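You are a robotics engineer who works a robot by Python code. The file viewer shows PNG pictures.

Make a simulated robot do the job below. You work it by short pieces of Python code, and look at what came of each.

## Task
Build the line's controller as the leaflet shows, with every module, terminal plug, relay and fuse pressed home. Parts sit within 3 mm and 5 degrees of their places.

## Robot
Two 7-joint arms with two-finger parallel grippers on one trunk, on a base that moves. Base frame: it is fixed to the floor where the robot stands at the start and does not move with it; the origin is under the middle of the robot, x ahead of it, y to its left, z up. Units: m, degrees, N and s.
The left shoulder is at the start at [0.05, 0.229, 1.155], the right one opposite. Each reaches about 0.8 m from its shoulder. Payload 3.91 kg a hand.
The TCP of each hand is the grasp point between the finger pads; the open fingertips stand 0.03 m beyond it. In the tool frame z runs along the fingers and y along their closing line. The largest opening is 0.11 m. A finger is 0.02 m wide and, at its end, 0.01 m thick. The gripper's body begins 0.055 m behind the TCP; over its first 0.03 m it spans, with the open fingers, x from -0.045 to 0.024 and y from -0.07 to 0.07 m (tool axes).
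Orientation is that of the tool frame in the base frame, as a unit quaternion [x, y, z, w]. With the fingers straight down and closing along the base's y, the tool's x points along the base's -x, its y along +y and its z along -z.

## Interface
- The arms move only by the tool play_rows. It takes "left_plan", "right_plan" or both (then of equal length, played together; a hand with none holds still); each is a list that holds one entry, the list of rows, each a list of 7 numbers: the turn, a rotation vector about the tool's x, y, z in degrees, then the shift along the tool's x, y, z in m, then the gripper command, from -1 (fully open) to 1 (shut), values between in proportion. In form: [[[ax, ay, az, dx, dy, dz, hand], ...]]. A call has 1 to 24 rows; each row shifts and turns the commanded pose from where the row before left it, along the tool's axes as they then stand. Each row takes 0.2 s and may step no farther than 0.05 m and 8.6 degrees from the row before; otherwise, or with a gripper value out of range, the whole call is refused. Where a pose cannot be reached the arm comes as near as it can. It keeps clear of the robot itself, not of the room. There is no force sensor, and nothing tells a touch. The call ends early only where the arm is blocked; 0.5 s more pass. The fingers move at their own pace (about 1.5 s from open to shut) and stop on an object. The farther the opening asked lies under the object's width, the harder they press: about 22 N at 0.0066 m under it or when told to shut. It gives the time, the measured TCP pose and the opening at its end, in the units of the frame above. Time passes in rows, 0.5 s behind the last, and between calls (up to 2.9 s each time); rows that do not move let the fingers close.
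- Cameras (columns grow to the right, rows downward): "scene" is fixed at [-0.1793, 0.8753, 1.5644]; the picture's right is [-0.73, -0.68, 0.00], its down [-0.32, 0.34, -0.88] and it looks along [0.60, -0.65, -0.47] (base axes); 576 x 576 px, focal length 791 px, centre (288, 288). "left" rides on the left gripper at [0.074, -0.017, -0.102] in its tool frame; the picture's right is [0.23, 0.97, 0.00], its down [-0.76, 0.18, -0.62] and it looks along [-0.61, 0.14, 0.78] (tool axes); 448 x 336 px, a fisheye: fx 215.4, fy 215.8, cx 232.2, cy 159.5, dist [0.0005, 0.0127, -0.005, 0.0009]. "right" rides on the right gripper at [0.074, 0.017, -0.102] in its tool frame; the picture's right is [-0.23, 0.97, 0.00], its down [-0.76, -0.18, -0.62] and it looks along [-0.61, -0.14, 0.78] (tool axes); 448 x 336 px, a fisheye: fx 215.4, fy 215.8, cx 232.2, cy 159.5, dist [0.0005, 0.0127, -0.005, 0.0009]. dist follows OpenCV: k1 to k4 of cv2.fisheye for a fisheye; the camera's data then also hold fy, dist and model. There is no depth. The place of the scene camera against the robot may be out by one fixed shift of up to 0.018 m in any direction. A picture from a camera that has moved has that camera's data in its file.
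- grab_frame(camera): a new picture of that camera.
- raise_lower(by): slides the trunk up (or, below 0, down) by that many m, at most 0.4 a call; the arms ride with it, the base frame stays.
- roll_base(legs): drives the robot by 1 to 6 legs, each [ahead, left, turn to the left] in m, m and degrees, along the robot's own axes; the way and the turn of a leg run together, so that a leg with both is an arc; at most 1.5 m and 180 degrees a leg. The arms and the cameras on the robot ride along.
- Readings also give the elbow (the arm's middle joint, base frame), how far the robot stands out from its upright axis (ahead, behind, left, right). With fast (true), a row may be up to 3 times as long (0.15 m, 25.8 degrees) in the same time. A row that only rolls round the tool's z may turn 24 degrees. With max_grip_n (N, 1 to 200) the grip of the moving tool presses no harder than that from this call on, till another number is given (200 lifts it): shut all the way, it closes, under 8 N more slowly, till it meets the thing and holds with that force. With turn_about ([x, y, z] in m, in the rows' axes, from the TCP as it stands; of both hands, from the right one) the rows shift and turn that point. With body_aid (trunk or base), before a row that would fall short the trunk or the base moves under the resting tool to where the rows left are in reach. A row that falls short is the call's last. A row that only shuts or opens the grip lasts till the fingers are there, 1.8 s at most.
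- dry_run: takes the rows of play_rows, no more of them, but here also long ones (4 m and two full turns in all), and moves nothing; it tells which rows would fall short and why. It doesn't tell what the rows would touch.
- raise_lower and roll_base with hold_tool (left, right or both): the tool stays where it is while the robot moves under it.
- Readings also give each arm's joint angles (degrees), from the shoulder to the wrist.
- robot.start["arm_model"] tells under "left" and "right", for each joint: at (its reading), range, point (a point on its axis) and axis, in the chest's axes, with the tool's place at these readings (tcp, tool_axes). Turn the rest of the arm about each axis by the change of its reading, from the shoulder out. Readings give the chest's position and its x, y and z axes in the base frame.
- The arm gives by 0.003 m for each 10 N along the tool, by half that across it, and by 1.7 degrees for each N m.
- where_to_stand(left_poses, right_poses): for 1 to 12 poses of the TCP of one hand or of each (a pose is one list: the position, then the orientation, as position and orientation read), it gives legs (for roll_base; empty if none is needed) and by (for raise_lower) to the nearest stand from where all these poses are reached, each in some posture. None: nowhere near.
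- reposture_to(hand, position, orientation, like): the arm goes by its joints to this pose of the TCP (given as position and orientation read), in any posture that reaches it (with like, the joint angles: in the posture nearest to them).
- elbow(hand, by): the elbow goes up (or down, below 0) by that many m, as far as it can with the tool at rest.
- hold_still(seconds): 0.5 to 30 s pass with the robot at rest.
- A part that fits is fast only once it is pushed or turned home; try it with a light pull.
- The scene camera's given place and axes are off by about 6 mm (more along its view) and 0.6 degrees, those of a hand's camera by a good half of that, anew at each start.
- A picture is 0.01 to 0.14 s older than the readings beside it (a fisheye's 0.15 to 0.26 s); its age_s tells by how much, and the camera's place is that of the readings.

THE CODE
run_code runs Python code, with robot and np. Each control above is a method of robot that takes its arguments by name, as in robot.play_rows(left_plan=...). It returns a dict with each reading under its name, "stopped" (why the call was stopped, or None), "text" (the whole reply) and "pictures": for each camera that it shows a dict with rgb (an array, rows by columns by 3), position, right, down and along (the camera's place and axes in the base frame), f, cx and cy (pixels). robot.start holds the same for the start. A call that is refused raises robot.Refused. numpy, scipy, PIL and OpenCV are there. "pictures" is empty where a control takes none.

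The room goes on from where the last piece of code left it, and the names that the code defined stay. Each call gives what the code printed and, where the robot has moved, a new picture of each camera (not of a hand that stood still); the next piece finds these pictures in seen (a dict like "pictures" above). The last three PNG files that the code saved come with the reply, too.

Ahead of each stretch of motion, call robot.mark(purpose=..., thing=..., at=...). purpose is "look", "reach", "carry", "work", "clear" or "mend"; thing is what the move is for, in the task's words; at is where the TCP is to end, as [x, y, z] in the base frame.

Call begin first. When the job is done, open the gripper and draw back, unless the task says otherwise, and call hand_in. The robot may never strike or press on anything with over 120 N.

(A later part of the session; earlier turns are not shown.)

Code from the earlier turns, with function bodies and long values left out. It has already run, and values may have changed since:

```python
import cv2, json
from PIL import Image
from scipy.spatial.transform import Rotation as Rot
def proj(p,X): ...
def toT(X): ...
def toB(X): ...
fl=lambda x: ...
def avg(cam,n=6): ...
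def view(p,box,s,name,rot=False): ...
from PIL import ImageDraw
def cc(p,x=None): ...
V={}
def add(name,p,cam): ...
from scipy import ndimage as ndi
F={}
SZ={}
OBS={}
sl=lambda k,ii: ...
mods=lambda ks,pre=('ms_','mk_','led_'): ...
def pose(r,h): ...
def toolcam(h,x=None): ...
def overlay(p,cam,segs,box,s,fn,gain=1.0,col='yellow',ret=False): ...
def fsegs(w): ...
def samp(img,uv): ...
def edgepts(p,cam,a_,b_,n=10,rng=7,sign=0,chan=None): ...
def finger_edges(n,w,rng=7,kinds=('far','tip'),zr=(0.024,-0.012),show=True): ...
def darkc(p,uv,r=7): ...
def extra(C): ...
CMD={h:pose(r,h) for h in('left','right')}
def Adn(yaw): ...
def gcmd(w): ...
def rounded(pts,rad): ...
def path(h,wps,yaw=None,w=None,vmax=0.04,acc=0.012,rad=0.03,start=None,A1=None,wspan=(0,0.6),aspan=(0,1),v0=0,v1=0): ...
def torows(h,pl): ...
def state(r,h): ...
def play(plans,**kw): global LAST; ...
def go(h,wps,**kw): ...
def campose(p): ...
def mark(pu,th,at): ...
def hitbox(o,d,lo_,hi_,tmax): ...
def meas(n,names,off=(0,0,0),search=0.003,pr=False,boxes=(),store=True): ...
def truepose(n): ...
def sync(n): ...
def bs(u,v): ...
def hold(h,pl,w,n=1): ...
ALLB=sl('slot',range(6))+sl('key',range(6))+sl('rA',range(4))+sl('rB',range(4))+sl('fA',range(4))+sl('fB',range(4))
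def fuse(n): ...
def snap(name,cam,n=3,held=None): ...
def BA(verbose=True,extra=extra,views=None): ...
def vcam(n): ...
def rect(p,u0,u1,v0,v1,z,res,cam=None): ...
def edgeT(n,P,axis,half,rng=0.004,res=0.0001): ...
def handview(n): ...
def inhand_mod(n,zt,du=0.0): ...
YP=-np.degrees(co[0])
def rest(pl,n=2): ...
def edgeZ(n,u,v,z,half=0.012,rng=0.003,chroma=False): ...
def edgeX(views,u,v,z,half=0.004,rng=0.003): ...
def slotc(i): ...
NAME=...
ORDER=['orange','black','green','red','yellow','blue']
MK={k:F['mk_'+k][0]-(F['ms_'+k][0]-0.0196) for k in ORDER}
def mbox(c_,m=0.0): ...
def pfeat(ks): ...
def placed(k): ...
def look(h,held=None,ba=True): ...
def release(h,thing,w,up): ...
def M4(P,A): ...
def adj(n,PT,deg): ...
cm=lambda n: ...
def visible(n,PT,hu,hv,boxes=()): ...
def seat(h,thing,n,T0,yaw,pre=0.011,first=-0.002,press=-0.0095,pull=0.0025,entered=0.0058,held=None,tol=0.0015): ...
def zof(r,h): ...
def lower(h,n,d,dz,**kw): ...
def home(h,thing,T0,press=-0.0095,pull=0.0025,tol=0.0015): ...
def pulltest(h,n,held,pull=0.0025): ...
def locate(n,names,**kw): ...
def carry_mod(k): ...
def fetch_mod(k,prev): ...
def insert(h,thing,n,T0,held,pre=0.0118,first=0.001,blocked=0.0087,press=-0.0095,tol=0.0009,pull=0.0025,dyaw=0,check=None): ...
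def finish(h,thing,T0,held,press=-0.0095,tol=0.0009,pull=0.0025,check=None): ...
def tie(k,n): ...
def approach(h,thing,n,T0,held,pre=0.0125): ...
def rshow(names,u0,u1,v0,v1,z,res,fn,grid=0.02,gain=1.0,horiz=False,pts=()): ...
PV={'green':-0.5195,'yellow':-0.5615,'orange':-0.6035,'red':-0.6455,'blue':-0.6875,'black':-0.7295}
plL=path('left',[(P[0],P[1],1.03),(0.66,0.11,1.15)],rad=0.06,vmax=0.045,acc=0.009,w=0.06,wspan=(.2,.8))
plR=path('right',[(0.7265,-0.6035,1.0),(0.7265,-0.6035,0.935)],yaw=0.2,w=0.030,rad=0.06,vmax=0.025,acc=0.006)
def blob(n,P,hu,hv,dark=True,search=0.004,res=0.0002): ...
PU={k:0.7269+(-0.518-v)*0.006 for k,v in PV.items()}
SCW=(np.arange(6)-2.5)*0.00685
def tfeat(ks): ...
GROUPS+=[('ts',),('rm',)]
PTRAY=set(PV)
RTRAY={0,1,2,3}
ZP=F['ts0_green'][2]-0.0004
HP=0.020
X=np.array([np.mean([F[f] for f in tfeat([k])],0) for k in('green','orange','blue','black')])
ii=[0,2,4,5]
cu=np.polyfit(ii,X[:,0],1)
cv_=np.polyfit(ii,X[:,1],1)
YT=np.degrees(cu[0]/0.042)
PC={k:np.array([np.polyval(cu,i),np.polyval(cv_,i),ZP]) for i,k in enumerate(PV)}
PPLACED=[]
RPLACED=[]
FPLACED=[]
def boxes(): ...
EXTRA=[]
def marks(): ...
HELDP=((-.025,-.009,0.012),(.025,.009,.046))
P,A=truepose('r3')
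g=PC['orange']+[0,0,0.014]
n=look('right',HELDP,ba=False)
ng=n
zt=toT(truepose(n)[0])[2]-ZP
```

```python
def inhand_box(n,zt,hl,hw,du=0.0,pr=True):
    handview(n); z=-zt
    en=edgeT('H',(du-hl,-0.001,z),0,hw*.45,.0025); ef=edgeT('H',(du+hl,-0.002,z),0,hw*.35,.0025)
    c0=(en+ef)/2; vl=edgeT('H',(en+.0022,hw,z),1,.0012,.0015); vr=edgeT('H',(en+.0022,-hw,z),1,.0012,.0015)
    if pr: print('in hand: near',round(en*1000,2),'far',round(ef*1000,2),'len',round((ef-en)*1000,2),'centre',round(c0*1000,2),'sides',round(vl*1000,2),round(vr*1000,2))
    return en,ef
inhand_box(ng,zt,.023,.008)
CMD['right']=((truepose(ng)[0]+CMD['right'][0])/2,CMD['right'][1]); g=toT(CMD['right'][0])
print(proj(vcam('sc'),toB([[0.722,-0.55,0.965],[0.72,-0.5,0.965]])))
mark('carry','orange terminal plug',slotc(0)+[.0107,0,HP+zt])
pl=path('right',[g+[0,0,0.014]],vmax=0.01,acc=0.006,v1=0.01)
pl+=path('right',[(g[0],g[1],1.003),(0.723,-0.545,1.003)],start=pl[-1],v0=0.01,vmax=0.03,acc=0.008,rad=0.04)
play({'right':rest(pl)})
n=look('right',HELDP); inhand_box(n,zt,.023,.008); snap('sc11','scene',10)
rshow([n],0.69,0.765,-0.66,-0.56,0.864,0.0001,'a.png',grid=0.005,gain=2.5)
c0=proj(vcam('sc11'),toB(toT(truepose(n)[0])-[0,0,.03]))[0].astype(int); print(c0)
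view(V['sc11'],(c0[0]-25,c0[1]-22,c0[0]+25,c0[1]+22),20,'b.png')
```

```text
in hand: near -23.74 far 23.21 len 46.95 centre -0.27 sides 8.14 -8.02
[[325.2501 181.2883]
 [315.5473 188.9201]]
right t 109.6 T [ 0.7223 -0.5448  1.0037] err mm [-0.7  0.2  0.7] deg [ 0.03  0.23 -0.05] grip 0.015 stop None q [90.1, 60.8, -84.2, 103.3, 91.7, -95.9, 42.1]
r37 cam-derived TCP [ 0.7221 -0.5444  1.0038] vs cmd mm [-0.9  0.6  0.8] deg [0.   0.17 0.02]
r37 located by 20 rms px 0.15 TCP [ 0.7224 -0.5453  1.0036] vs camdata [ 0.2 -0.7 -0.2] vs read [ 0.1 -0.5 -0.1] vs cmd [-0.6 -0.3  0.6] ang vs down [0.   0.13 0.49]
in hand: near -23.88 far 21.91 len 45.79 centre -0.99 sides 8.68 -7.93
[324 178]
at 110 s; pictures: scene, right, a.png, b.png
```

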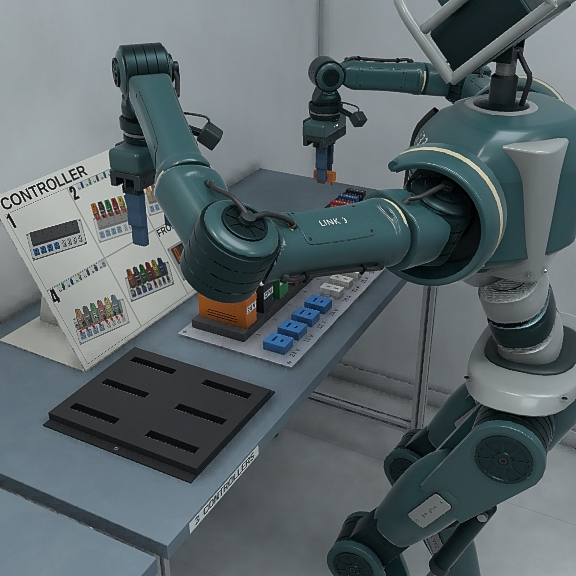

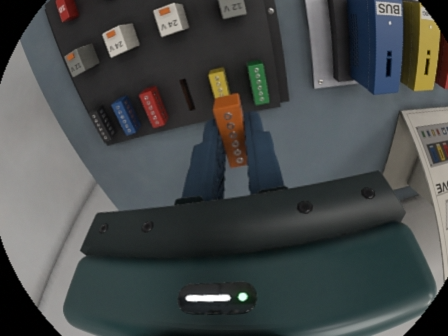

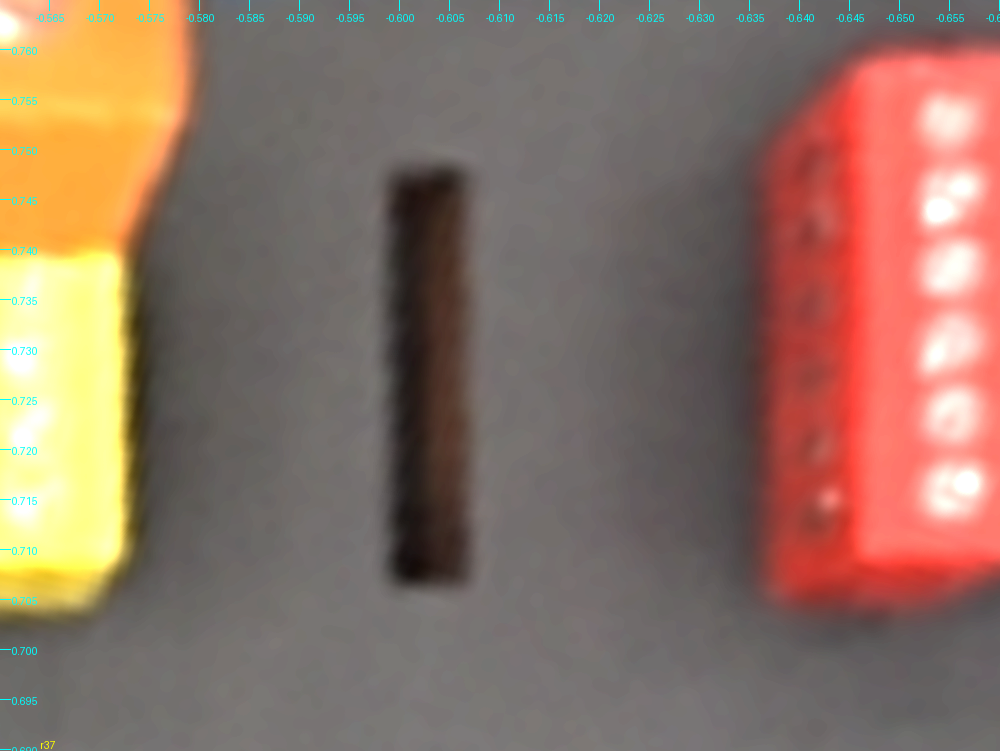

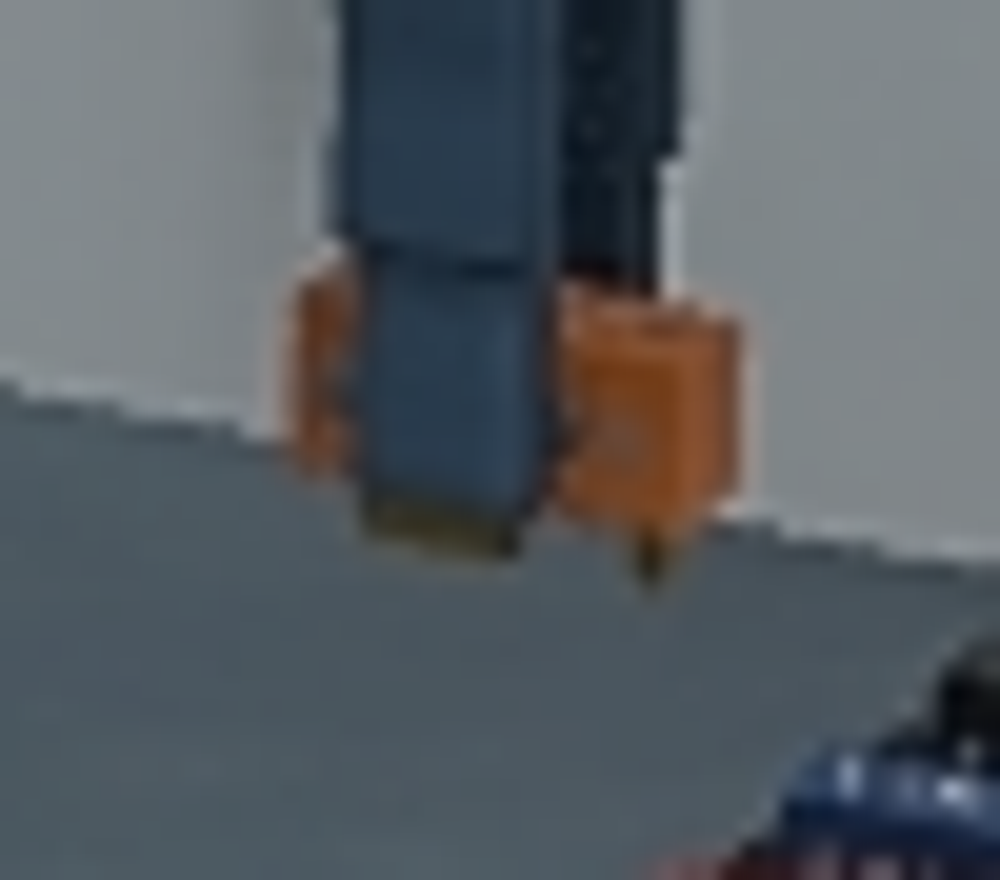

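```python
def vrect(nm,v,u0,u1,z0,z1,res,fn,gain=1.3,lines=()):
    us=np.arange(u1,u0,-res); zs=np.arange(z1,z0,-res); Z,U=np.meshgrid(zs,us,indexing='ij')
    uv=proj(vcam(nm),toB(np.c_[U.ravel(),np.full(U.size,v),Z.ravel()])).astype(np.float32)
    im=cv2.remap(V[nm]['rgb'],uv[:,0].reshape(U.shape),uv[:,1].reshape(U.shape),cv2.INTER_CUBIC)
    if fn:
        I=Image.fromarray(np.clip(im*float(gain),0,255).astype(np.uint8)); d=ImageDraw.Draw(I)
        for a_,b_ in lines: d.line([((u1-a_[0])/res,(z1-a_[1])/res),((u1-b_[0])/res,(z1-b_[1])/res)],fill='cyan')
        I.save(fn)
    return im.astype(float),us,zs
TP=toT(truepose(n)[0]); pc=TP+[-0.0008,0,-zt]; print(pc)
def rectl(u0,u1,z0,z1): return [((u0,z0),(u1,z0)),((u1,z0),(u1,z1)),((u1,z1),(u0,z1)),((u0,z1),(u0,z0))]
vrect('sc11',pc[1]+0.008,pc[0]-.04,pc[0]+.04,pc[2]-.04,pc[2]+.01,0.0001,'a.png',lines=rectl(pc[0]-.023,pc[0]+.023,pc[2]-.02,pc[2]))
im,us,zs=vrect('sc11',pc[1],pc[0]-.04,pc[0]+.04,pc[2]-.04,pc[2]+.01,0.0001,'b.png',lines=rectl(pc[0]+.0089-.008,pc[0]+.0089+.008,pc[2]-.028,pc[2]-.02)+rectl(pc[0]-.016-.0015,pc[0]-.016+.0015,pc[2]-.028,pc[2]-.02))
def cross(pr,us,lo_,hi_):
    m=(us>lo_)&(us<hi_); g=np.abs(ndi.gaussian_filter1d(pr,4,order=1))*m; w=np.clip(g-.6*g.max(),0,None); return round(float((w@us)/w.sum()-pc[0])*1000,2)
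row=(zs<pc[2]-.0245)&(zs>pc[2]-.0275); pr=im[row].mean(0)[:,2]
print('blade',cross(pr,us,pc[0]+.012,pc[0]+.024),cross(pr,us,pc[0]-.006,pc[0]+.005),'key',cross(pr,us,pc[0]-.0165,pc[0]-.010),cross(pr,us,pc[0]-.024,pc[0]-.0165))
row=(zs<pc[2]-.006)&(zs>pc[2]-.012); pr=im[row].mean(0)[:,2]
print('body silhouette',cross(pr,us,pc[0]+.02,pc[0]+.034),cross(pr,us,pc[0]-.034,pc[0]-.02))
for k in ORDER: print(k,[np.round((F[f]-slotc(ORDER.index(k)))*1000,1) for f in pfeat([k])])
```

```text
[ 0.7215 -0.5451  0.9904]
blade 18.83 -0.46 key -13.84 -17.28
body silhouette 26.73 -25.31
orange [array([19.2, -0.3,  0.5]), array([-5.5, -0.3,  0.4]), array([-24.3,   0.1,   0.5])]
black [array([20. ,  0.2,  0.5]), array([-3. , -0.3,  0.4]), array([-24.3,  -0.1,   0.5])]
green [array([20. , -0.1,  0.5]), array([-0.8, -0. ,  0.4]), array([-24.1,   0.1,   0.5])]
red [array([20.2, -0.3,  0.5]), array([ 1.9, -0.4,  0.5]), array([-23.7,   0. ,   0.5])]
yellow [array([20.5, -0.3,  0.5]), array([-23.5,  -0. ,   0.5])]
blue [array([-23.5,  -0.2,   0.5])]
at 110 s; pictures: a.png, b.png
```

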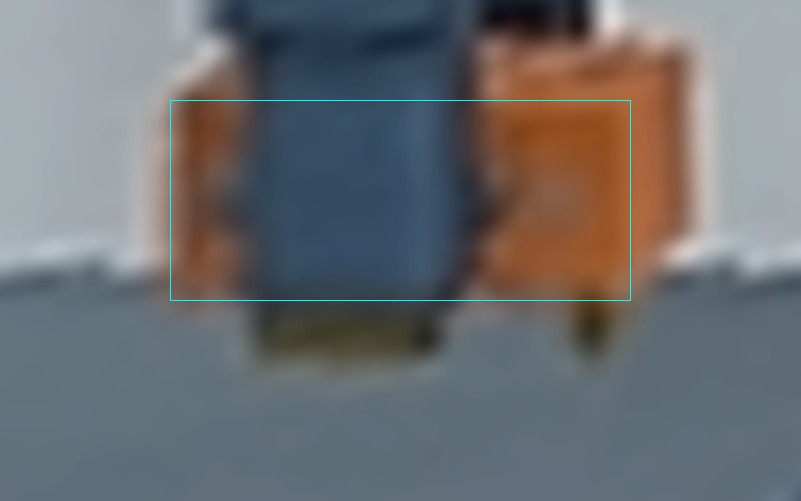

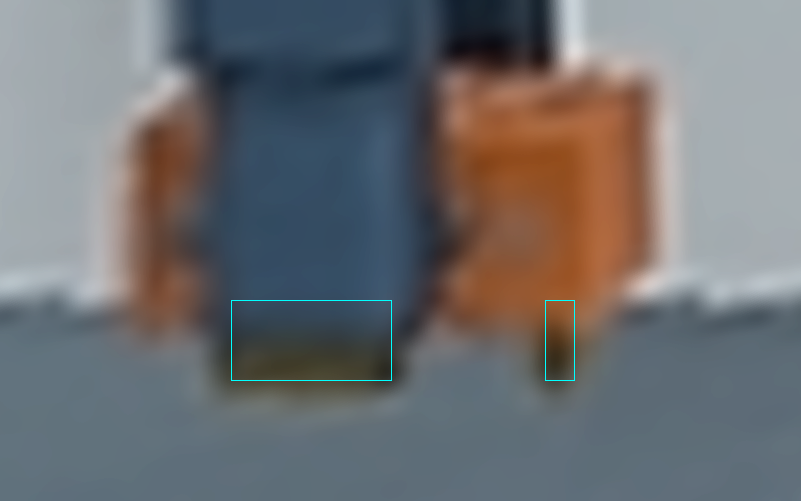

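```python
def modc(k):
    d={'pms_':.0196,'pmk_':MK[k],'pled_':-.0245}
    X=np.array([F[f]-[d[f[:f.index('_')+1]],0,0] for f in pfeat([k])]); return X.mean(0)
def plugc(k): return modc(k)+[0.0196-0.0087,0,HP]
def plugoff(n,zt):
    en,ef=inhand_box(n,zt,.023,.008); return np.array([en+0.0231,0,-zt])
off=plugoff(n,zt); T0=plugc('orange')-off; print(T0)
CMD['right']=((truepose(n)[0]+CMD['right'][0])/2,CMD['right'][1])
mark('carry','orange terminal plug',T0)
pl=rest(path('right',[(T0[0],T0[1],1.003),T0+[0,0,0.0135]],yaw=YP,vmax=0.045,acc=0.007,rad=0.035))
print(robot.dry_run(right_plan=[torows('right',pl)])['text'])
play({'right':pl})
n=look('right',HELDP); off=plugoff(n,zt); T0=plugc('orange')-off; print('to go mm',np.round((T0-toT(truepose(n)[0]))*1000,1))
print([(f,np.round(proj(vcam(n),toB(F[f]))[0]-OBS[(m,f)],2)) for (m,f) in OBS if m==n])
rshow([n],0.63,0.75,-0.2,-0.07,modc('orange')[2],0.00014,'a.png',grid=0.01,gain=1.3,pts=[F[f] for f in pfeat(['orange','black'])])
```

```text
in hand: near -23.88 far 21.91 len 45.79 centre -0.99 sides 8.68 -7.93
[ 0.6983 -0.0992  0.9585]
every row is in reach
right t 113.5 T [ 0.6965 -0.1006  0.9725] err mm [-1.8 -1.4  0.5] deg [ 0.21 -0.14  0.22] grip 0.015 stop None q [88.7, -11.2, -88.6, 68.1, 88.2, -90.8, 78.9]
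r38 cam-derived TCP [ 0.6978 -0.0994  0.9731] vs cmd mm [-0.5 -0.2  1.1] deg [ 0.21 -0.28  0.25]
r38 located by 12 rms px 0.31 TCP [ 0.6971 -0.0997  0.973 ] vs camdata [-0.1  0.3  0.2] vs read [0.6 0.9 0.5] vs cmd [-1.2 -0.5  1. ] ang vs down [ 0.09 -0.21  0.36]
in hand: near -23.88 far 22.01 len 45.89 centre -0.94 sides 7.42 -8.4
to go mm [  1.1   0.6 -14.4]
[('rA3', array([ 0.29, -0.22])), ('rB3', array([-0.26,  0.25])), ('fA0', array([0.  , 0.02])), ('fA1', array([0.01, 0.43])), ('pled_orange', array([0.11, 0.01])), ('pms_black', array([ 0.13, -0.11])), ('pmk_black', array([-0.19,  0.32])), ('pled_black', array([0.21, 0.02])), ('pms_green', array([-0.12,  0.07])), ('pmk_green', array([-0.18, -0.29])), ('pms_red', array([-0.13, -0.09])), ('pmk_red', array([-0.04, -0.14]))]
at 114 s; pictures: scene, right, a.png
```

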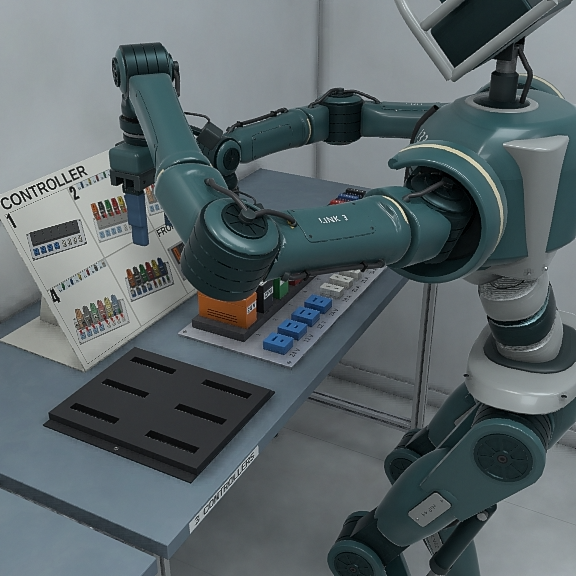

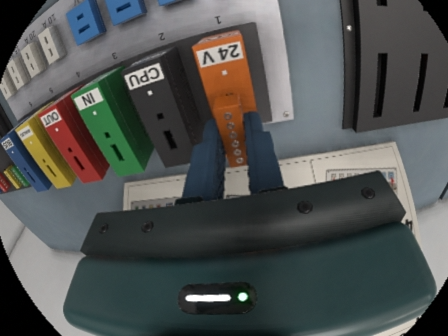

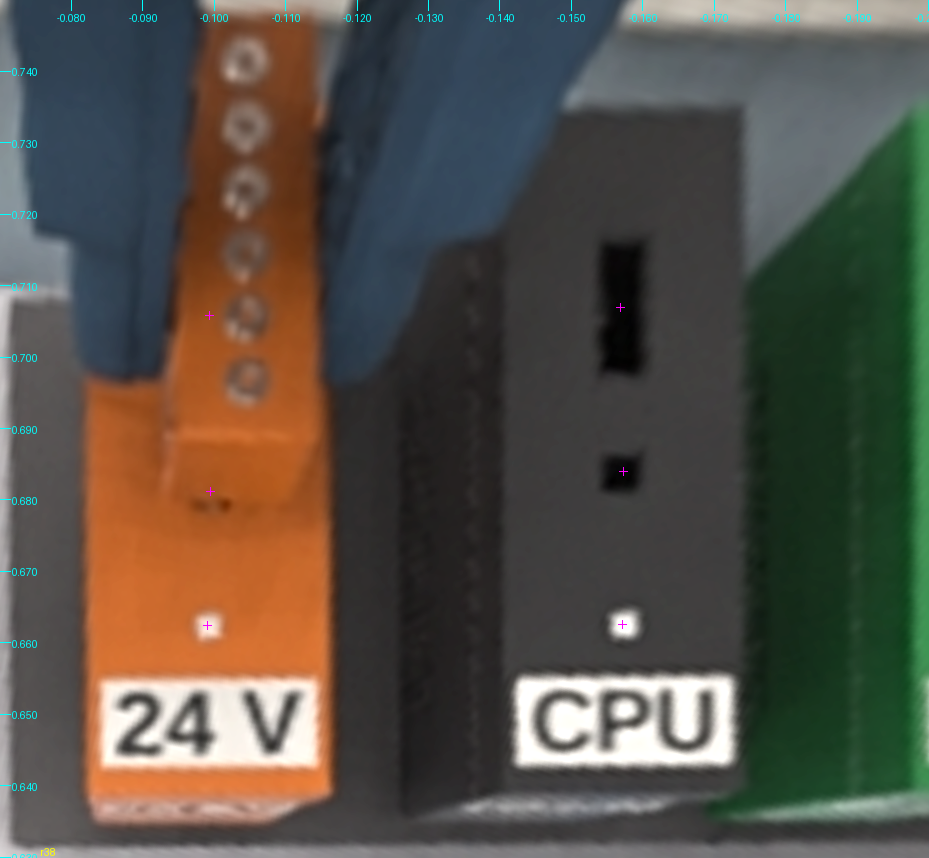

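```python
ok,n=insert('right','orange terminal plug',n,T0,HELDP,pre=0.0108,first=0.001,blocked=0.0075,press=-0.008,pull=0.002,check=lambda n:plugoff(n,zt)); print(ok)
```

```text
right t 115.0 T [ 0.6989 -0.1003  0.9628] err mm [ 0.7 -1.   3.3] deg [ 0.43 -0.28  0.22] grip 0.015 stop None q [87.6, -11.4, -89.2, 67.7, 87.2, -89.8, 78.7]
above seat 4.3
right t 116.0 T [ 0.6996 -0.0987  0.9577] err mm [1.3 0.6 7.2] deg [0.48 0.17 0.11] grip 0.015 stop None q [87.1, -11.5, -89.4, 67.2, 87.0, -89.6, 78.3]
r39 cam-derived TCP [ 0.6986 -0.0974  0.9579] vs cmd mm [0.4 1.9 7.4] deg [ 0.39 -0.1   0.14]
r39 located by 9 rms px 0.15 TCP [ 0.6987 -0.0989  0.9589] vs camdata [-0.4 -0.9  1.1] vs read [-0.8 -0.2  1.2] vs cmd [0.5 0.4 8.4] ang vs down [0.39 0.   0.27]
pressed; TCP vs seat mm [0.5 0.4 0.4]
in hand: near -23.9 far 22.0 len 45.9 centre -0.95 sides 8.3 -7.81
right t 116.9 T [ 0.6995 -0.0985  0.9577] err mm [ 1.3  0.8 -3.2] deg [ 0.1  -0.13  0.11] grip 0.015 stop None q [87.2, -11.5, -89.3, 67.4, 86.9, -89.9, 78.6]
r40 cam-derived TCP [ 0.698  -0.0986  0.9574] vs cmd mm [-0.2  0.7 -3.5] deg [ 0.15 -0.17  0.09]
r40 located by 9 rms px 0.13 TCP [ 0.6987 -0.0989  0.9585] vs camdata [-0.  -0.3  1. ] vs read [-0.8 -0.4  0.8] vs cmd [ 0.5  0.4 -2.4] ang vs down [ 0.12 -0.13  0.25]
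rise in pull mm -0.4
True
at 117 s; pictures: scene, right
```

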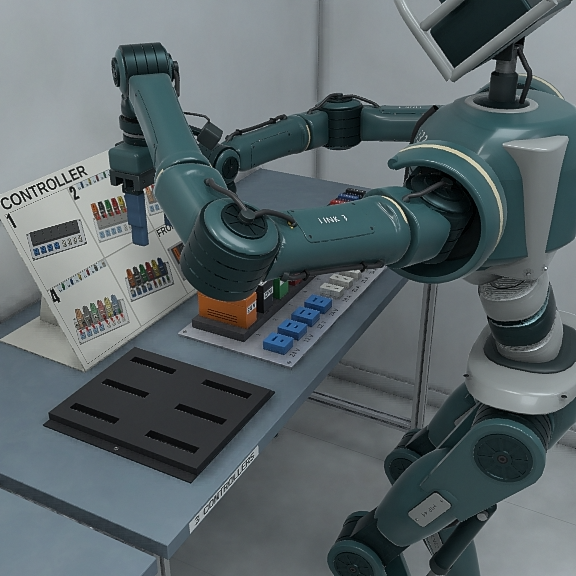

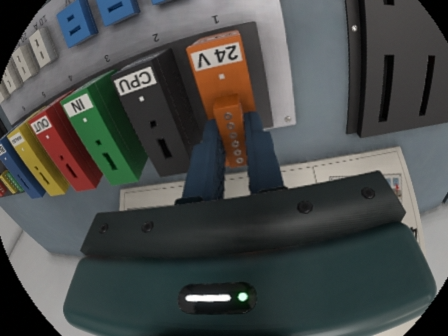

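```python
def fetch_plug(k,prev):
    th=k+' terminal plug'; P=toT(CMD['right'][0]); release('right',prev,0.030,0.995)
    g=PC[k]+[0,0,0.014]; mark('reach',th,g)
    pl=path('right',[(P[0],P[1],0.995),(g[0],g[1],0.985),g],yaw=YT,rad=[0.02,0.05],vmax=0.048,acc=0.008)
    t=robot.dry_run(right_plan=[torows('right',pl[:24])])['text']; assert 'every row' in t,t
    r=play({'right':pl}); e=toT(pose(r,'right')[0])-g
    assert np.abs(e).max()<0.0045,e
    r=play({'right':hold('right',[],0.0)}); assert abs(r['right_grip_width']-0.0155)<0.002
    n=look('right',None,ba=False); PTRAY.discard(k)
    for key in [x for x in OBS if x[0]==n]: OBS.pop(key)
    P=truepose(n)[0]; zt=toT(P)[2]-ZP; print('zt',zt); off=plugoff(n,zt); T0=plugc(k)-off
    CMD['right']=((P+CMD['right'][0])/2,CMD['right'][1]); g=toT(CMD['right'][0]); mark('carry',th,T0)
    pl=path('right',[g+[0,0,0.014]],vmax=0.01,acc=0.006,v1=0.01)
    pl+=path('right',[(g[0],g[1],1.0),(T0[0],T0[1],1.003),T0+[0,0,0.0135]],start=pl[-1],v0=0.01,yaw=YP,vmax=0.048,acc=0.007,rad=[0.05,0.035])
    play({'right':rest(pl)})
    n=look('right',HELDP); off=plugoff(n,zt); T0=plugc(k)-off; print('to go mm',np.round((T0-toT(truepose(n)[0]))*1000,1))
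    return n,T0,zt
def put_plug(k,n,T0,zt):
    th=k+' terminal plug'; T0=T0+[0.0002,0.0001,0]
    if np.abs((T0-toT(truepose(n)[0]))[:2]).max()>0.0018: n=approach('right',th,n,T0,HELDP,pre=0.0115); pre=0.0102
    else: pre=0.0108
    ok,n=insert('right',th,n,T0,HELDP,pre=pre,first=0.001,blocked=0.0075,press=-0.008,pull=0.002,check=lambda n:plugoff(n,zt))
    if ok: PPLACED.append(k)
    print(k,ok); return ok,n
PPLACED.append('orange')
n,T0,zt=fetch_plug('black','orange terminal plug')
```

```text
right t 117.5 T [ 0.6971 -0.0989  0.9587] err mm [-1.1  0.4 -2.2] deg [ 0.1  -0.13  0.11] grip 0.0296 stop None q [87.2, -11.4, -89.3, 67.9, 86.9, -90.0, 79.0]
right t 122.3 T [ 0.7283 -0.7283  0.895 ] err mm [ 0.3 -0.  -3.2] deg [ 0.1  -0.13 -0.17] grip 0.0296 stop None q [79.1, 72.1, -89.7, 82.0, 88.2, -79.5, 9.7]
right t 123.5 T [ 0.7283 -0.7282  0.8969] err mm [ 0.3  0.1 -1.3] deg [ 0.1  -0.13  0.17] grip 0.0152 stop None q [79.2, 72.1, -89.6, 82.1, 88.2, -79.6, 9.5]
r41 cam-derived TCP [ 0.7272 -0.7278  0.8971] vs cmd mm [-0.8  0.5 -1.1] deg [ 0.05 -0.22  0.22]
r41 located by 10 rms px 0.19 TCP [ 0.7278 -0.728   0.8976] vs camdata [ 0.  -0.   0.6] vs read [-0.5  0.2  0.7] vs cmd [-0.2  0.3 -0.6] ang vs down [ 0.04 -0.15  0.68]
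zt 0.013357474028336536
in hand: near -23.01 far 23.04 len 46.05 centre 0.02 sides 8.92 -8.46
right t 129.2 T [ 0.6989 -0.1562  0.9717] err mm [ 0.9  0.9 -0.4] deg [-0.11  0.01 -0.12] grip 0.0152 stop None q [87.5, -0.3, -88.3, 80.7, 87.3, -91.4, 80.9]
right t 129.5 T [ 0.6989 -0.1562  0.9717] err mm [ 0.9  0.9 -0.4] deg [-0.11  0.01 -0.12] grip 0.0152 stop None q [87.5, -0.3, -88.3, 80.8, 87.3, -91.4, 80.9]
r42 cam-derived TCP [ 0.6963 -0.1554  0.9707] vs cmd mm [-1.7  1.7 -1.5] deg [-0.13 -0.02 -0.12]
r42 located by 13 rms px 0.19 TCP [ 0.6976 -0.157   0.9716] vs camdata [ 0.  -1.2  0.4] vs read [-1.3 -0.8 -0.1] vs cmd [-0.4  0.1 -0.5] ang vs down [-0.14 -0.08  0.06]
in hand: near -23.06 far 22.54 len 45.6 centre -0.26 sides 8.59 -8.09
to go mm [  0.5  -0.2 -13.1]
at 130 s; pictures: scene, right
```

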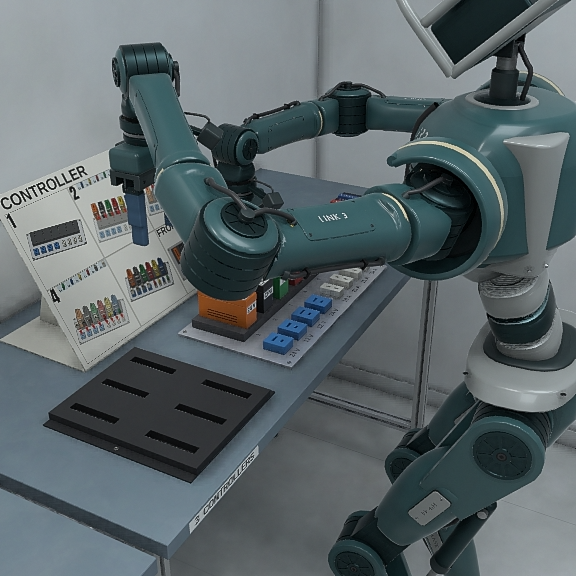

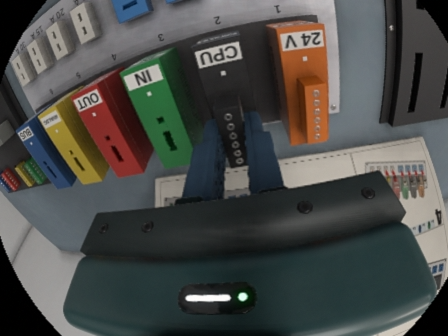

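```python
GROUPS.append(('ps',))
def addscrews(k):
    if k=='yellow': return
    for j in(0,2,3,5):
        f='ps%d_%s'%(j,k); F[f]=plugc(k)+[SCW[j]+.0002,0,.0004]; SZ[f]=(0.0022,0.0022,False); EXTRA.append(f)
addscrews('orange'); meas(n,EXTRA,pr=True); BA(verbose=False)
ok,n=put_plug('black',n,T0,zt)
if ok: addscrews('black'); n,T0,zt=fetch_plug('green','black terminal plug')
```

```text
r42 ps0_orange [ 0.6808 -0.098   0.9453] [0.1 1.1] 80
r42 ps2_orange [ 0.6943 -0.0978  0.9453] [-0.   1.3] 91
r42 ps3_orange [ 0.7012 -0.0978  0.9453] [0.  1.3] 71
r42 ps5_orange [ 0.7147 -0.0978  0.9453] [-0.2  1.3] 79
right t 130.9 T [ 0.6988 -0.1567  0.9621] err mm [0.3 0.1 2.8] deg [-0.11  0.01 -0.12] grip 0.0152 stop None q [86.6, -0.4, -88.8, 80.4, 86.4, -90.6, 80.6]
above seat 3.8
right t 132.0 T [ 0.7    -0.157   0.9583] err mm [ 1.5 -0.2  8. ] deg [-0.11  0.01 -0.01] grip 0.0152 stop None q [86.1, -0.5, -89.1, 80.0, 86.0, -90.3, 80.3]
r43 cam-derived TCP [ 0.6986 -0.1561  0.958 ] vs cmd mm [0.1 0.7 7.7] deg [-0.08 -0.21 -0.09]
r43 located by 14 rms px 0.13 TCP [ 0.6993 -0.1565  0.9579] vs camdata [-0.   0.  -0.2] vs read [-0.7  0.5 -0.4] vs cmd [0.8 0.3 7.6] ang vs down [-0.14 -0.18  0.13]
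pressed; TCP vs seat mm [ 0.8  0.3 -0.4]
in hand: near -23.05 far 22.29 len 45.34 centre -0.38 sides 8.91 -7.98
right t 133.0 T [ 0.7001 -0.157   0.9583] err mm [ 1.6 -0.2 -1.6] deg [-0.11  0.01 -0.01] grip 0.0152 stop None q [86.2, -0.4, -89.0, 80.3, 86.0, -90.5, 80.5]
r44 cam-derived TCP [ 0.6987 -0.1562  0.9581] vs cmd mm [ 0.2  0.7 -1.8] deg [-0.15 -0.11 -0.09]
r44 located by 14 rms px 0.17 TCP [ 0.6993 -0.1565  0.9579] vs camdata [-0.1  0.1 -0.3] vs read [-0.8  0.6 -0.4] vs cmd [ 0.8  0.3 -2.1] ang vs down [-0.23 -0.12  0.14]
rise in pull mm -0.1
black True
right t 134.0 T [ 0.7002 -0.1576  0.961 ] err mm [ 1.7 -0.8  1.1] deg [-0.21  0.14 -0.12] grip 0.0302 stop None q [86.3, -0.4, -88.8, 80.2, 86.2, -90.7, 80.4]
right t 137.6 T [ 0.7276 -0.5181  0.8966] err mm [ 1.3  0.4 -1.6] deg [0.13 0.1  0.17] grip 0.0302 stop None q [77.2, 56.3, -88.3, 101.7, 81.3, -82.6, 45.2]
right t 138.1 T [ 0.7275 -0.5181  0.8967] err mm [ 1.2  0.4 -1.5] deg [0.13 0.1  0.17] grip 0.0151 stop None q [77.2, 56.3, -88.3, 101.7, 81.2, -82.6, 45.2]
r45 cam-derived TCP [ 0.7266 -0.5177  0.8971] vs cmd mm [ 0.3  0.8 -1.1] deg [ 0.07 -0.17  0.32]
r45 located by 5 rms px 0.12 TCP [ 0.7271 -0.5184  0.8969] vs camdata [-0.  -0.5 -0. ] vs read [-0.5 -0.3  0.2] vs cmd [ 0.7  0.1 -1.3] ang vs down [ 0.05 -0.07  0.74]
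zt 0.012666766715495492
in hand: near -23.54 far 22.33 len 45.87 centre -0.61 sides 8.87 -8.05
right t 142.0 T [ 0.6993 -0.2144  0.97  ] err mm [ 0.2  0.3 -1.1] deg [ 0.01  0.11 -0.01] grip 0.015 stop None q [87.4, 10.1, -88.0, 90.8, 87.5, -91.6, 80.3]
r46 cam-derived TCP [ 0.6987 -0.2144  0.9698] vs cmd mm [-0.3  0.3 -1.3] deg [-0.09  0.07 -0.  ]
r46 located by 19 rms px 0.31 TCP [ 0.6983 -0.214   0.9714] vs camdata [-0.7  0.4  1.5] vs read [-1.   0.4  1.4] vs cmd [-0.8  0.8  0.3] ang vs down [-0.08  0.04  0.23]
in hand: near -23.66 far 21.71 len 45.38 centre -0.98 sides 8.82 -7.76
to go mm [  0.6  -0.8 -13.6]
at 142 s; pictures: scene, right
```

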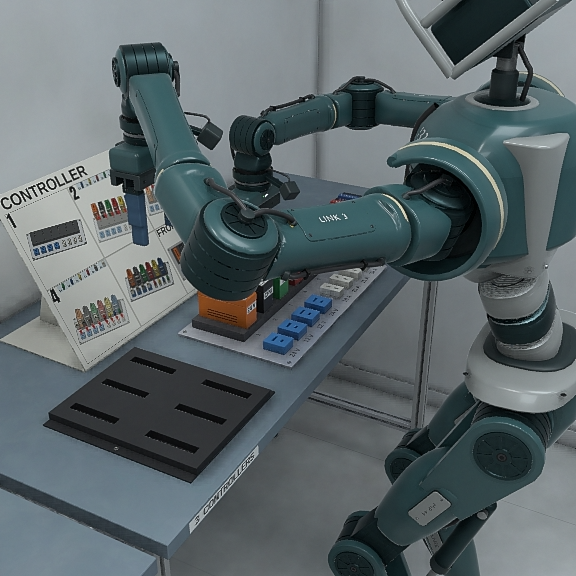

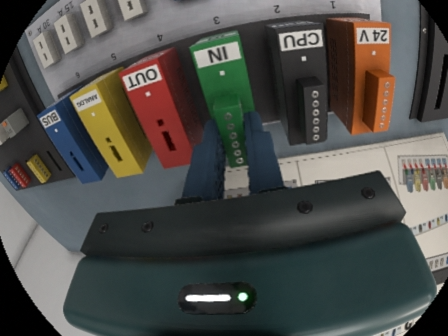

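```python
PB=np.array([0.0004,0.0002,0])
ok,n=put_plug('green',n,T0+PB,zt)
if ok: addscrews('green'); n,T0,zt=fetch_plug('red','green terminal plug')
```

```text
right t 143.5 T [ 0.7007 -0.2142  0.9629] err mm [0.9 0.3 4.3] deg [ 0.    0.   -0.01] grip 0.015 stop None q [86.5, 10.1, -88.5, 90.3, 86.6, -90.9, 79.9]
above seat 5.3
right t 144.6 T [ 0.7009 -0.2158  0.958 ] err mm [ 1.1 -1.3  8.4] deg [-0.03 -0.23 -0.01] grip 0.015 stop None q [86.0, 10.1, -88.8, 90.3, 85.9, -90.5, 79.9]
r47 cam-derived TCP [ 0.6993 -0.2137  0.9578] vs cmd mm [-0.4  0.8  8.2] deg [-0.08 -0.25  0.1 ]
r47 located by 18 rms px 0.17 TCP [ 0.7001 -0.2146  0.9577] vs camdata [-0.1  0.2 -0.2] vs read [-0.8  1.2 -0.3] vs cmd [ 0.3 -0.1  8.1] ang vs down [-0.09 -0.24  0.18]
pressed; TCP vs seat mm [ 0.3 -0.1  0.1]
in hand: near -23.62 far 24.39 len 48.01 centre 0.39 sides 8.72 -7.95
right t 145.5 T [ 0.701  -0.2158  0.958 ] err mm [ 1.2 -1.3 -1.7] deg [-0.13 -0.1  -0.01] grip 0.015 stop None q [86.0, 10.2, -88.7, 90.6, 86.0, -90.7, 80.0]
r48 cam-derived TCP [ 0.6994 -0.2138  0.9578] vs cmd mm [-0.4  0.7 -1.9] deg [-0.1  -0.15  0.13]
r48 located by 18 rms px 0.18 TCP [ 0.7001 -0.2146  0.9577] vs camdata [-0.1  0.2 -0.2] vs read [-0.9  1.2 -0.3] vs cmd [ 0.3 -0.1 -2. ] ang vs down [-0.13 -0.18  0.19]
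rise in pull mm -0.0
green True
right t 146.1 T [ 0.6993 -0.2156  0.9589] err mm [-0.5 -1.1 -0.8] deg [-0.01 -0.11 -0.01] grip 0.03 stop None q [86.1, 10.2, -88.6, 90.5, 86.1, -90.8, 80.0]
right t 150.0 T [ 0.7279 -0.6455  0.8984] err mm [ 0.6 -1.1  0.2] deg [-0.11  0.01 -0.28] grip 0.03 stop None q [79.5, 68.3, -90.4, 93.0, 85.5, -80.0, 24.9]
right t 150.7 T [ 0.7279 -0.6454  0.8984] err mm [ 0.6 -1.   0.2] deg [-0.1   0.13  0.17] grip 0.0153 stop None q [79.4, 68.3, -90.4, 93.0, 85.4, -80.0, 24.4]
r49 cam-derived TCP [ 0.728  -0.6439  0.8988] vs cmd mm [0.6 0.4 0.5] deg [-0.08 -0.18  0.29]
r49 located by 4 rms px 0.23 TCP [ 0.7287 -0.6447  0.8982] vs camdata [ 0.7  0.  -0.4] vs read [ 0.8  0.7 -0.2] vs cmd [ 1.4 -0.3 -0. ] ang vs down [-0.08 -0.03  0.75]
zt 0.013971342187849234
in hand: near -24.28 far 22.41 len 46.69 centre -0.93 sides 8.32 -8.0
right t 155.0 T [ 0.7012 -0.2736  0.9742] err mm [ 0.8 -0.7  1.8] deg [0.14 0.21 0.11] grip 0.0153 stop None q [87.4, 20.6, -87.8, 98.4, 88.0, -91.5, 77.5]
r50 cam-derived TCP [ 0.7006 -0.2725  0.9732] vs cmd mm [0.2 0.4 0.8] deg [0.03 0.16 0.08]
r50 located by 20 rms px 0.39 TCP [ 0.7008 -0.2726  0.9735] vs camdata [-0.1  0.4 -0.2] vs read [-0.4  1.  -0.7] vs cmd [0.4 0.2 1.1] ang vs down [0.03 0.2  0.15]
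in hand: near -24.23 far 21.41 len 45.64 centre -1.41 sides 8.76 -8.17
to go mm [ -0.5  -0.1 -14.7]
at 155 s; pictures: scene, right
```

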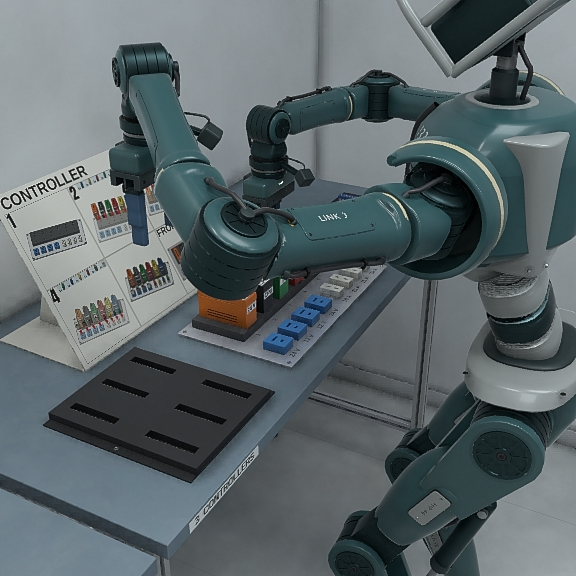

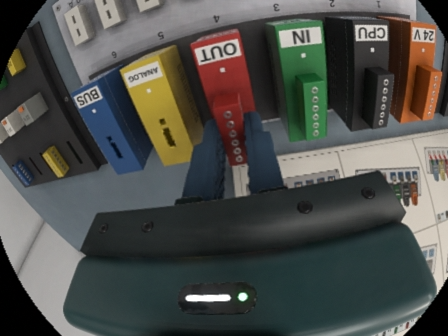

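```python
ok,n=put_plug('red',n,T0+PB,zt)
if ok: addscrews('red'); n,T0,zt=fetch_plug('yellow','red terminal plug')
```

```text
right t 156.6 T [ 0.7016 -0.2736  0.9625] err mm [ 0.7 -1.   2.5] deg [0.   0.   0.11] grip 0.0153 stop None q [86.3, 20.4, -88.5, 98.2, 86.6, -90.7, 77.5]
above seat 3.5
right t 157.7 T [ 0.7004 -0.2735  0.9581] err mm [-0.5 -0.9  7.1] deg [0.   0.   0.22] grip 0.0153 stop None q [85.8, 20.4, -88.7, 98.0, 86.1, -90.4, 77.3]
r51 cam-derived TCP [ 0.7009 -0.2708  0.958 ] vs cmd mm [-0.1  1.8  7. ] deg [-0.11 -0.1   0.22]
r51 located by 16 rms px 0.15 TCP [ 0.7012 -0.2724  0.9587] vs camdata [ 0.6 -0.2  0.6] vs read [0.8 1.1 0.6] vs cmd [0.3 0.3 7.6] ang vs down [-0.07 -0.06  0.31]
pressed; TCP vs seat mm [ 0.3  0.3 -0.4]
in hand: near -24.23 far 24.01 len 48.23 centre -0.11 sides 8.85 -8.04
right t 158.6 T [ 0.7005 -0.2737  0.9581] err mm [-0.5 -1.1 -2.6] deg [ 0.11 -0.01  0.11] grip 0.0153 stop None q [85.8, 20.6, -88.6, 98.5, 86.1, -90.5, 77.6]
r52 cam-derived TCP [ 0.7009 -0.2711  0.958 ] vs cmd mm [-0.1  1.5 -2.7] deg [-0.07 -0.1   0.18]
r52 located by 16 rms px 0.13 TCP [ 0.7012 -0.2727  0.9586] vs camdata [ 0.6 -0.3  0.6] vs read [0.8 1.  0.5] vs cmd [ 0.3 -0.1 -2. ] ang vs down [ 0.03 -0.06  0.28]
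rise in pull mm -0.0
red True
right t 159.2 T [ 0.7    -0.2718  0.9577] err mm [-0.9  0.8 -3. ] deg [0.   0.   0.22] grip 0.0301 stop None q [85.8, 20.6, -88.6, 98.7, 86.1, -90.5, 77.8]
right t 162.7 T [ 0.7253 -0.5607  0.8977] err mm [-1.3 -0.2 -0.5] deg [-0.   -0.   -0.17] grip 0.0301 stop None q [79.7, 61.3, -90.8, 100.2, 83.3, -81.1, 39.2]
right t 163.2 T [ 0.7254 -0.5606  0.8978] err mm [-1.3 -0.1 -0.4] deg [-0.01 -0.11  0.17] grip 0.0152 stop None q [79.7, 61.3, -90.8, 100.3, 83.3, -81.1, 38.9]
r53 cam-derived TCP [ 0.7265 -0.5606  0.8987] vs cmd mm [-0.2 -0.2  0.5] deg [-0.05 -0.15  0.18]
r53 located by 4 rms px 0.1 TCP [ 0.7267 -0.5601  0.8982] vs camdata [ 0.8  0.5 -0.1] vs read [1.4 0.4 0.4] vs cmd [ 0.   0.3 -0. ] ang vs down [-0.04 -0.14  0.63]
zt 0.013973790739331027
in hand: near -22.83 far 23.39 len 46.22 centre 0.28 sides 8.25 -8.17
right t 167.1 T [ 0.7    -0.3306  0.9709] err mm [ 0.5  0.2 -1.6] deg [0.   0.   0.22] grip 0.0151 stop None q [86.3, 30.8, -86.9, 104.9, 87.2, -91.9, 73.4]
r54 cam-derived TCP [ 0.6989 -0.3306  0.9711] vs cmd mm [-0.6  0.2 -1.4] deg [ 0.08 -0.19  0.39]
r54 located by 17 rms px 0.12 TCP [ 0.6996 -0.3305  0.9704] vs camdata [ 0.2  0.1 -0.6] vs read [-0.4  0.1 -0.5] vs cmd [ 0.2  0.3 -2.1] ang vs down [ 0.06 -0.14  0.57]
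in hand: near -22.73 far 23.0 len 45.73 centre 0.13 sides 8.3 -7.95
to go mm [ -0.3  -0.4 -11.5]
at 167 s; pictures: scene, right
```

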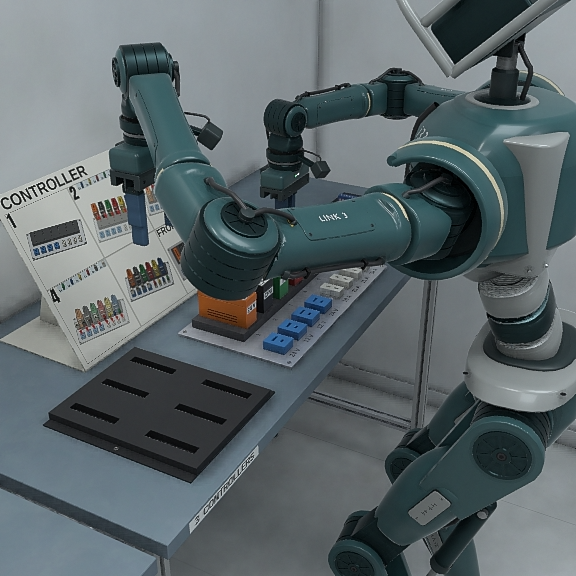

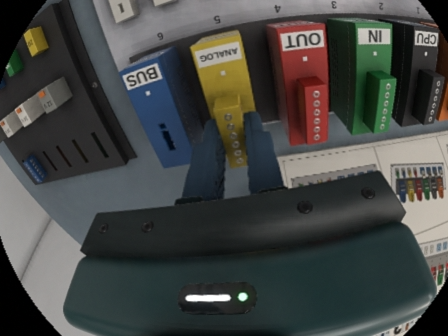

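```python
def put_plug(k,n,T0,zt):
    th=k+' terminal plug'; T0=T0+[0.0002,0.0001,0]
    if np.abs((T0-toT(truepose(n)[0]))[:2]).max()>0.0018: n=approach('right',th,n,T0,HELDP,pre=0.0115)
    pre=min(0.0108,toT(truepose(n)[0])[2]-T0[2]-0.0008)
    ok,n=insert('right',th,n,T0,HELDP,pre=pre,first=0.001,blocked=0.0075,press=-0.0085,pull=0.003,check=lambda n:plugoff(n,zt))
    if ok: PPLACED.append(k)
    print(k,ok); return ok,n
ok,n=put_plug('yellow',n,T0+PB,zt)
if ok: n,T0,zt=fetch_plug('blue','yellow terminal plug')
```

```text
right t 168.3 T [ 0.6998 -0.3306  0.9637] err mm [-0.1 -0.1  3.7] deg [ 0.07 -0.36  0.33] grip 0.0151 stop None q [85.6, 31.0, -87.3, 105.1, 86.1, -91.2, 73.5]
above seat 4.7
right t 169.4 T [ 0.7001 -0.3313  0.9586] err mm [ 0.2 -0.8  8.1] deg [ 0.2  -0.26  0.11] grip 0.0151 stop None q [84.9, 31.0, -87.6, 104.8, 85.6, -90.7, 73.2]
r55 cam-derived TCP [ 0.7005 -0.3305  0.9587] vs cmd mm [0.5 0.  8.1] deg [ 0.17 -0.32  0.28]
r55 located by 13 rms px 0.08 TCP [ 0.6999 -0.3306  0.9583] vs camdata [-0.4  0.3 -0.3] vs read [-0.3  0.6 -0.3] vs cmd [-0.1 -0.1  7.8] ang vs down [ 0.16 -0.31  0.45]
pressed; TCP vs seat mm [-0.1 -0.1 -0.7]
in hand: near -22.9 far 22.99 len 45.89 centre 0.05 sides 8.38 -8.15
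right t 170.3 T [ 0.7003 -0.3312  0.9587] err mm [ 0.3 -0.7 -2.6] deg [0.   0.   0.22] grip 0.0151 stop None q [85.3, 30.9, -88.3, 104.8, 85.9, -90.3, 73.4]
r56 cam-derived TCP [ 0.7009 -0.3301  0.9587] vs cmd mm [ 1.   0.5 -2.6] deg [ 0.06 -0.17  0.33]
r56 located by 13 rms px 0.07 TCP [ 0.7    -0.3307  0.9583] vs camdata [-0.5 -0.1 -0.4] vs read [-0.2  0.5 -0.4] vs cmd [ 0.1 -0.2 -3.1] ang vs down [ 0.12 -0.11  0.46]
rise in pull mm -0.1
yellow True
right t 171.3 T [ 0.6993 -0.331   0.9628] err mm [-0.7 -0.5  1.5] deg [0.   0.   0.22] grip 0.0299 stop None q [85.5, 31.0, -88.0, 105.0, 86.2, -90.6, 73.4]
right t 175.0 T [ 0.7284 -0.6856  0.8987] err mm [0.7 0.7 0.5] deg [-0.   -0.    0.06] grip 0.0299 stop None q [77.9, 70.5, -88.5, 88.0, 86.3, -80.0, 17.2]
right t 175.7 T [ 0.7284 -0.6855  0.8988] err mm [0.7 0.8 0.6] deg [-0.   -0.    0.06] grip 0.015 stop None q [77.9, 70.5, -88.5, 88.0, 86.3, -80.0, 17.2]
r57 cam-derived TCP [ 0.728  -0.6865  0.8995] vs cmd mm [ 0.4 -0.2  1.3] deg [ 0.09 -0.14 -0.01]
r57 located by 2 rms px 0.04 TCP [ 0.7291 -0.6866  0.8994] vs camdata [ 0.9 -0.6  0.2] vs read [ 0.7 -1.1  0.6] vs cmd [ 1.4 -0.3  1.2] ang vs down [ 0.06 -0.1   0.45]
zt 0.01517926765238653
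in hand: near -24.23 far 22.83 len 47.05 centre -0.7 sides 8.33 -7.73
right t 179.8 T [ 0.7012 -0.3896  0.9744] err mm [ 0.2 -0.7  0.7] deg [0.   0.   0.33] grip 0.015 stop None q [86.2, 40.9, -86.1, 108.7, 87.8, -92.2, 67.3]
r58 cam-derived TCP [ 0.7005 -0.388   0.9746] vs cmd mm [-0.5  0.9  0.9] deg [ 0.1  -0.14  0.33]
r58 located by 13 rms px 0.07 TCP [ 0.7005 -0.389   0.974 ] vs camdata [-0.4 -0.2 -0.6] vs read [-0.8  0.6 -0.4] vs cmd [-0.5 -0.1  0.2] ang vs down [ 0.04 -0.07  0.52]
in hand: near -24.25 far 21.32 len 45.57 centre -1.47 sides 8.83 -7.64
to go mm [  0.6   0.1 -13.8]
at 180 s; pictures: scene, right
```

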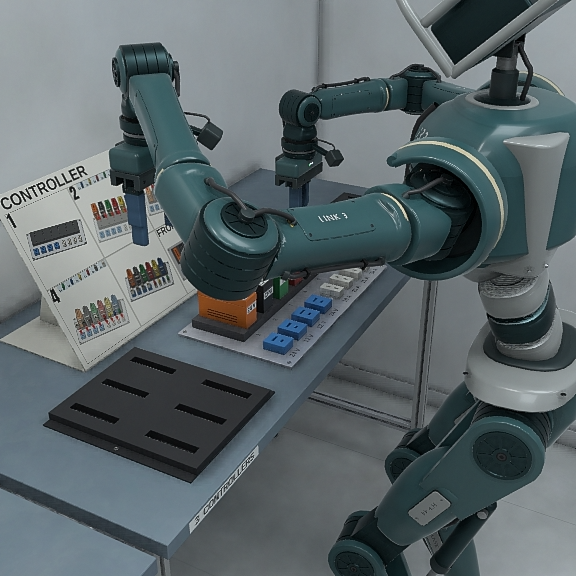

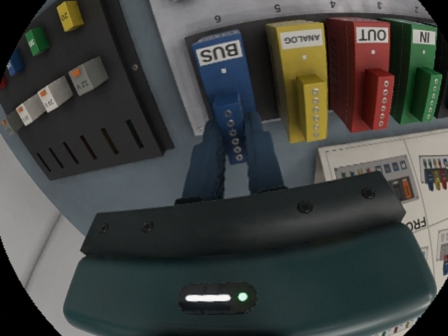

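```python
ok,n=put_plug('blue',n,T0+PB,zt)
if ok: addscrews('blue')
ZR=F['rm0'][2]-0.001
print([F[f] for f in sl('rA',range(4))],[F[f] for f in sl('rB',range(4))]); print([F[f] for f in sl('fA',range(4))],[F[f] for f in sl('fB',range(4))])
rshow(['r2','l32'],0.61,0.665,-0.735,-0.505,ZR,0.00018,'a.png',grid=0.01,gain=1.2,pts=[F[f] for f in sl('rm',range(4))])
rshow(['r2','r58'],0.535,0.595,-0.735,-0.505,0.884,0.00018,'b.png',grid=0.01,gain=1.2)
rshow(['r2','l32','l20'],0.545,0.61,-0.44,-0.05,F['rA0'][2],0.0003,'c.png',grid=0.02,gain=1.2,pts=[F[f] for f in ALLB])
```

```text
right t 181.2 T [ 0.701  -0.389   0.9639] err mm [-0.7 -0.4  2.6] deg [ 0.17 -0.48  0.22] grip 0.015 stop None q [86.0, 40.9, -87.7, 108.6, 86.8, -90.4, 67.3]
above seat 3.6
right t 182.2 T [ 0.7013 -0.3888  0.9615] err mm [-0.4 -0.2  9.7] deg [ 0.19 -0.37  0.22] grip 0.015 stop None q [85.4, 40.8, -87.8, 108.3, 86.4, -90.1, 67.1]
r59 cam-derived TCP [ 0.7017 -0.3874  0.9601] vs cmd mm [0.  1.2 8.4] deg [ 0.12 -0.36  0.19]
r59 located by 9 rms px 0.07 TCP [ 0.7013 -0.3885  0.9607] vs camdata [-0.2 -0.4 -0.1] vs read [-0.   0.3 -0.8] vs cmd [-0.4  0.1  8.9] ang vs down [ 0.11 -0.36  0.4 ]
pressed; TCP vs seat mm [-0.4  0.1  0.4]
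in hand: near -24.27 far 21.33 len 45.6 centre -1.47 sides 8.58 -7.69
right t 183.1 T [ 0.7014 -0.3891  0.9616] err mm [-0.3 -0.5 -2.1] deg [ 0.1  -0.13  0.11] grip 0.015 stop None q [85.5, 40.9, -87.7, 108.7, 86.5, -90.3, 67.3]
r60 cam-derived TCP [ 0.7017 -0.3876  0.9602] vs cmd mm [ 0.   1.  -3.5] deg [ 0.13 -0.28  0.2 ]
r60 located by 9 rms px 0.06 TCP [ 0.7014 -0.3886  0.9607] vs camdata [-0.1 -0.2 -0.2] vs read [ 0.   0.6 -0.9] vs cmd [-0.3  0.1 -3. ] ang vs down [ 0.07 -0.23  0.4 ]
rise in pull mm 0.0
blue True
[array([ 0.5842, -0.0794,  0.8705]), array([ 0.5845, -0.1293,  0.8705]), array([ 0.5848, -0.1793,  0.8706]), array([ 0.5852, -0.2293,  0.8706])] [array([ 0.5703, -0.0797,  0.8705]), array([ 0.5704, -0.1296,  0.8705]), array([ 0.5709, -0.1795,  0.8705]), array([ 0.5712, -0.2294,  0.8704])]
[array([ 0.5864, -0.2864,  0.8702]), array([ 0.5866, -0.3283,  0.8702]), array([ 0.5869, -0.3703,  0.8702]), array([ 0.5871, -0.4122,  0.8702])] [array([ 0.5706, -0.2864,  0.8702]), array([ 0.571 , -0.3284,  0.8702]), array([ 0.5712, -0.3703,  0.8702]), array([ 0.5712, -0.4123,  0.8702])]
at 183 s; pictures: scene, right, a.png, b.png, c.png
```

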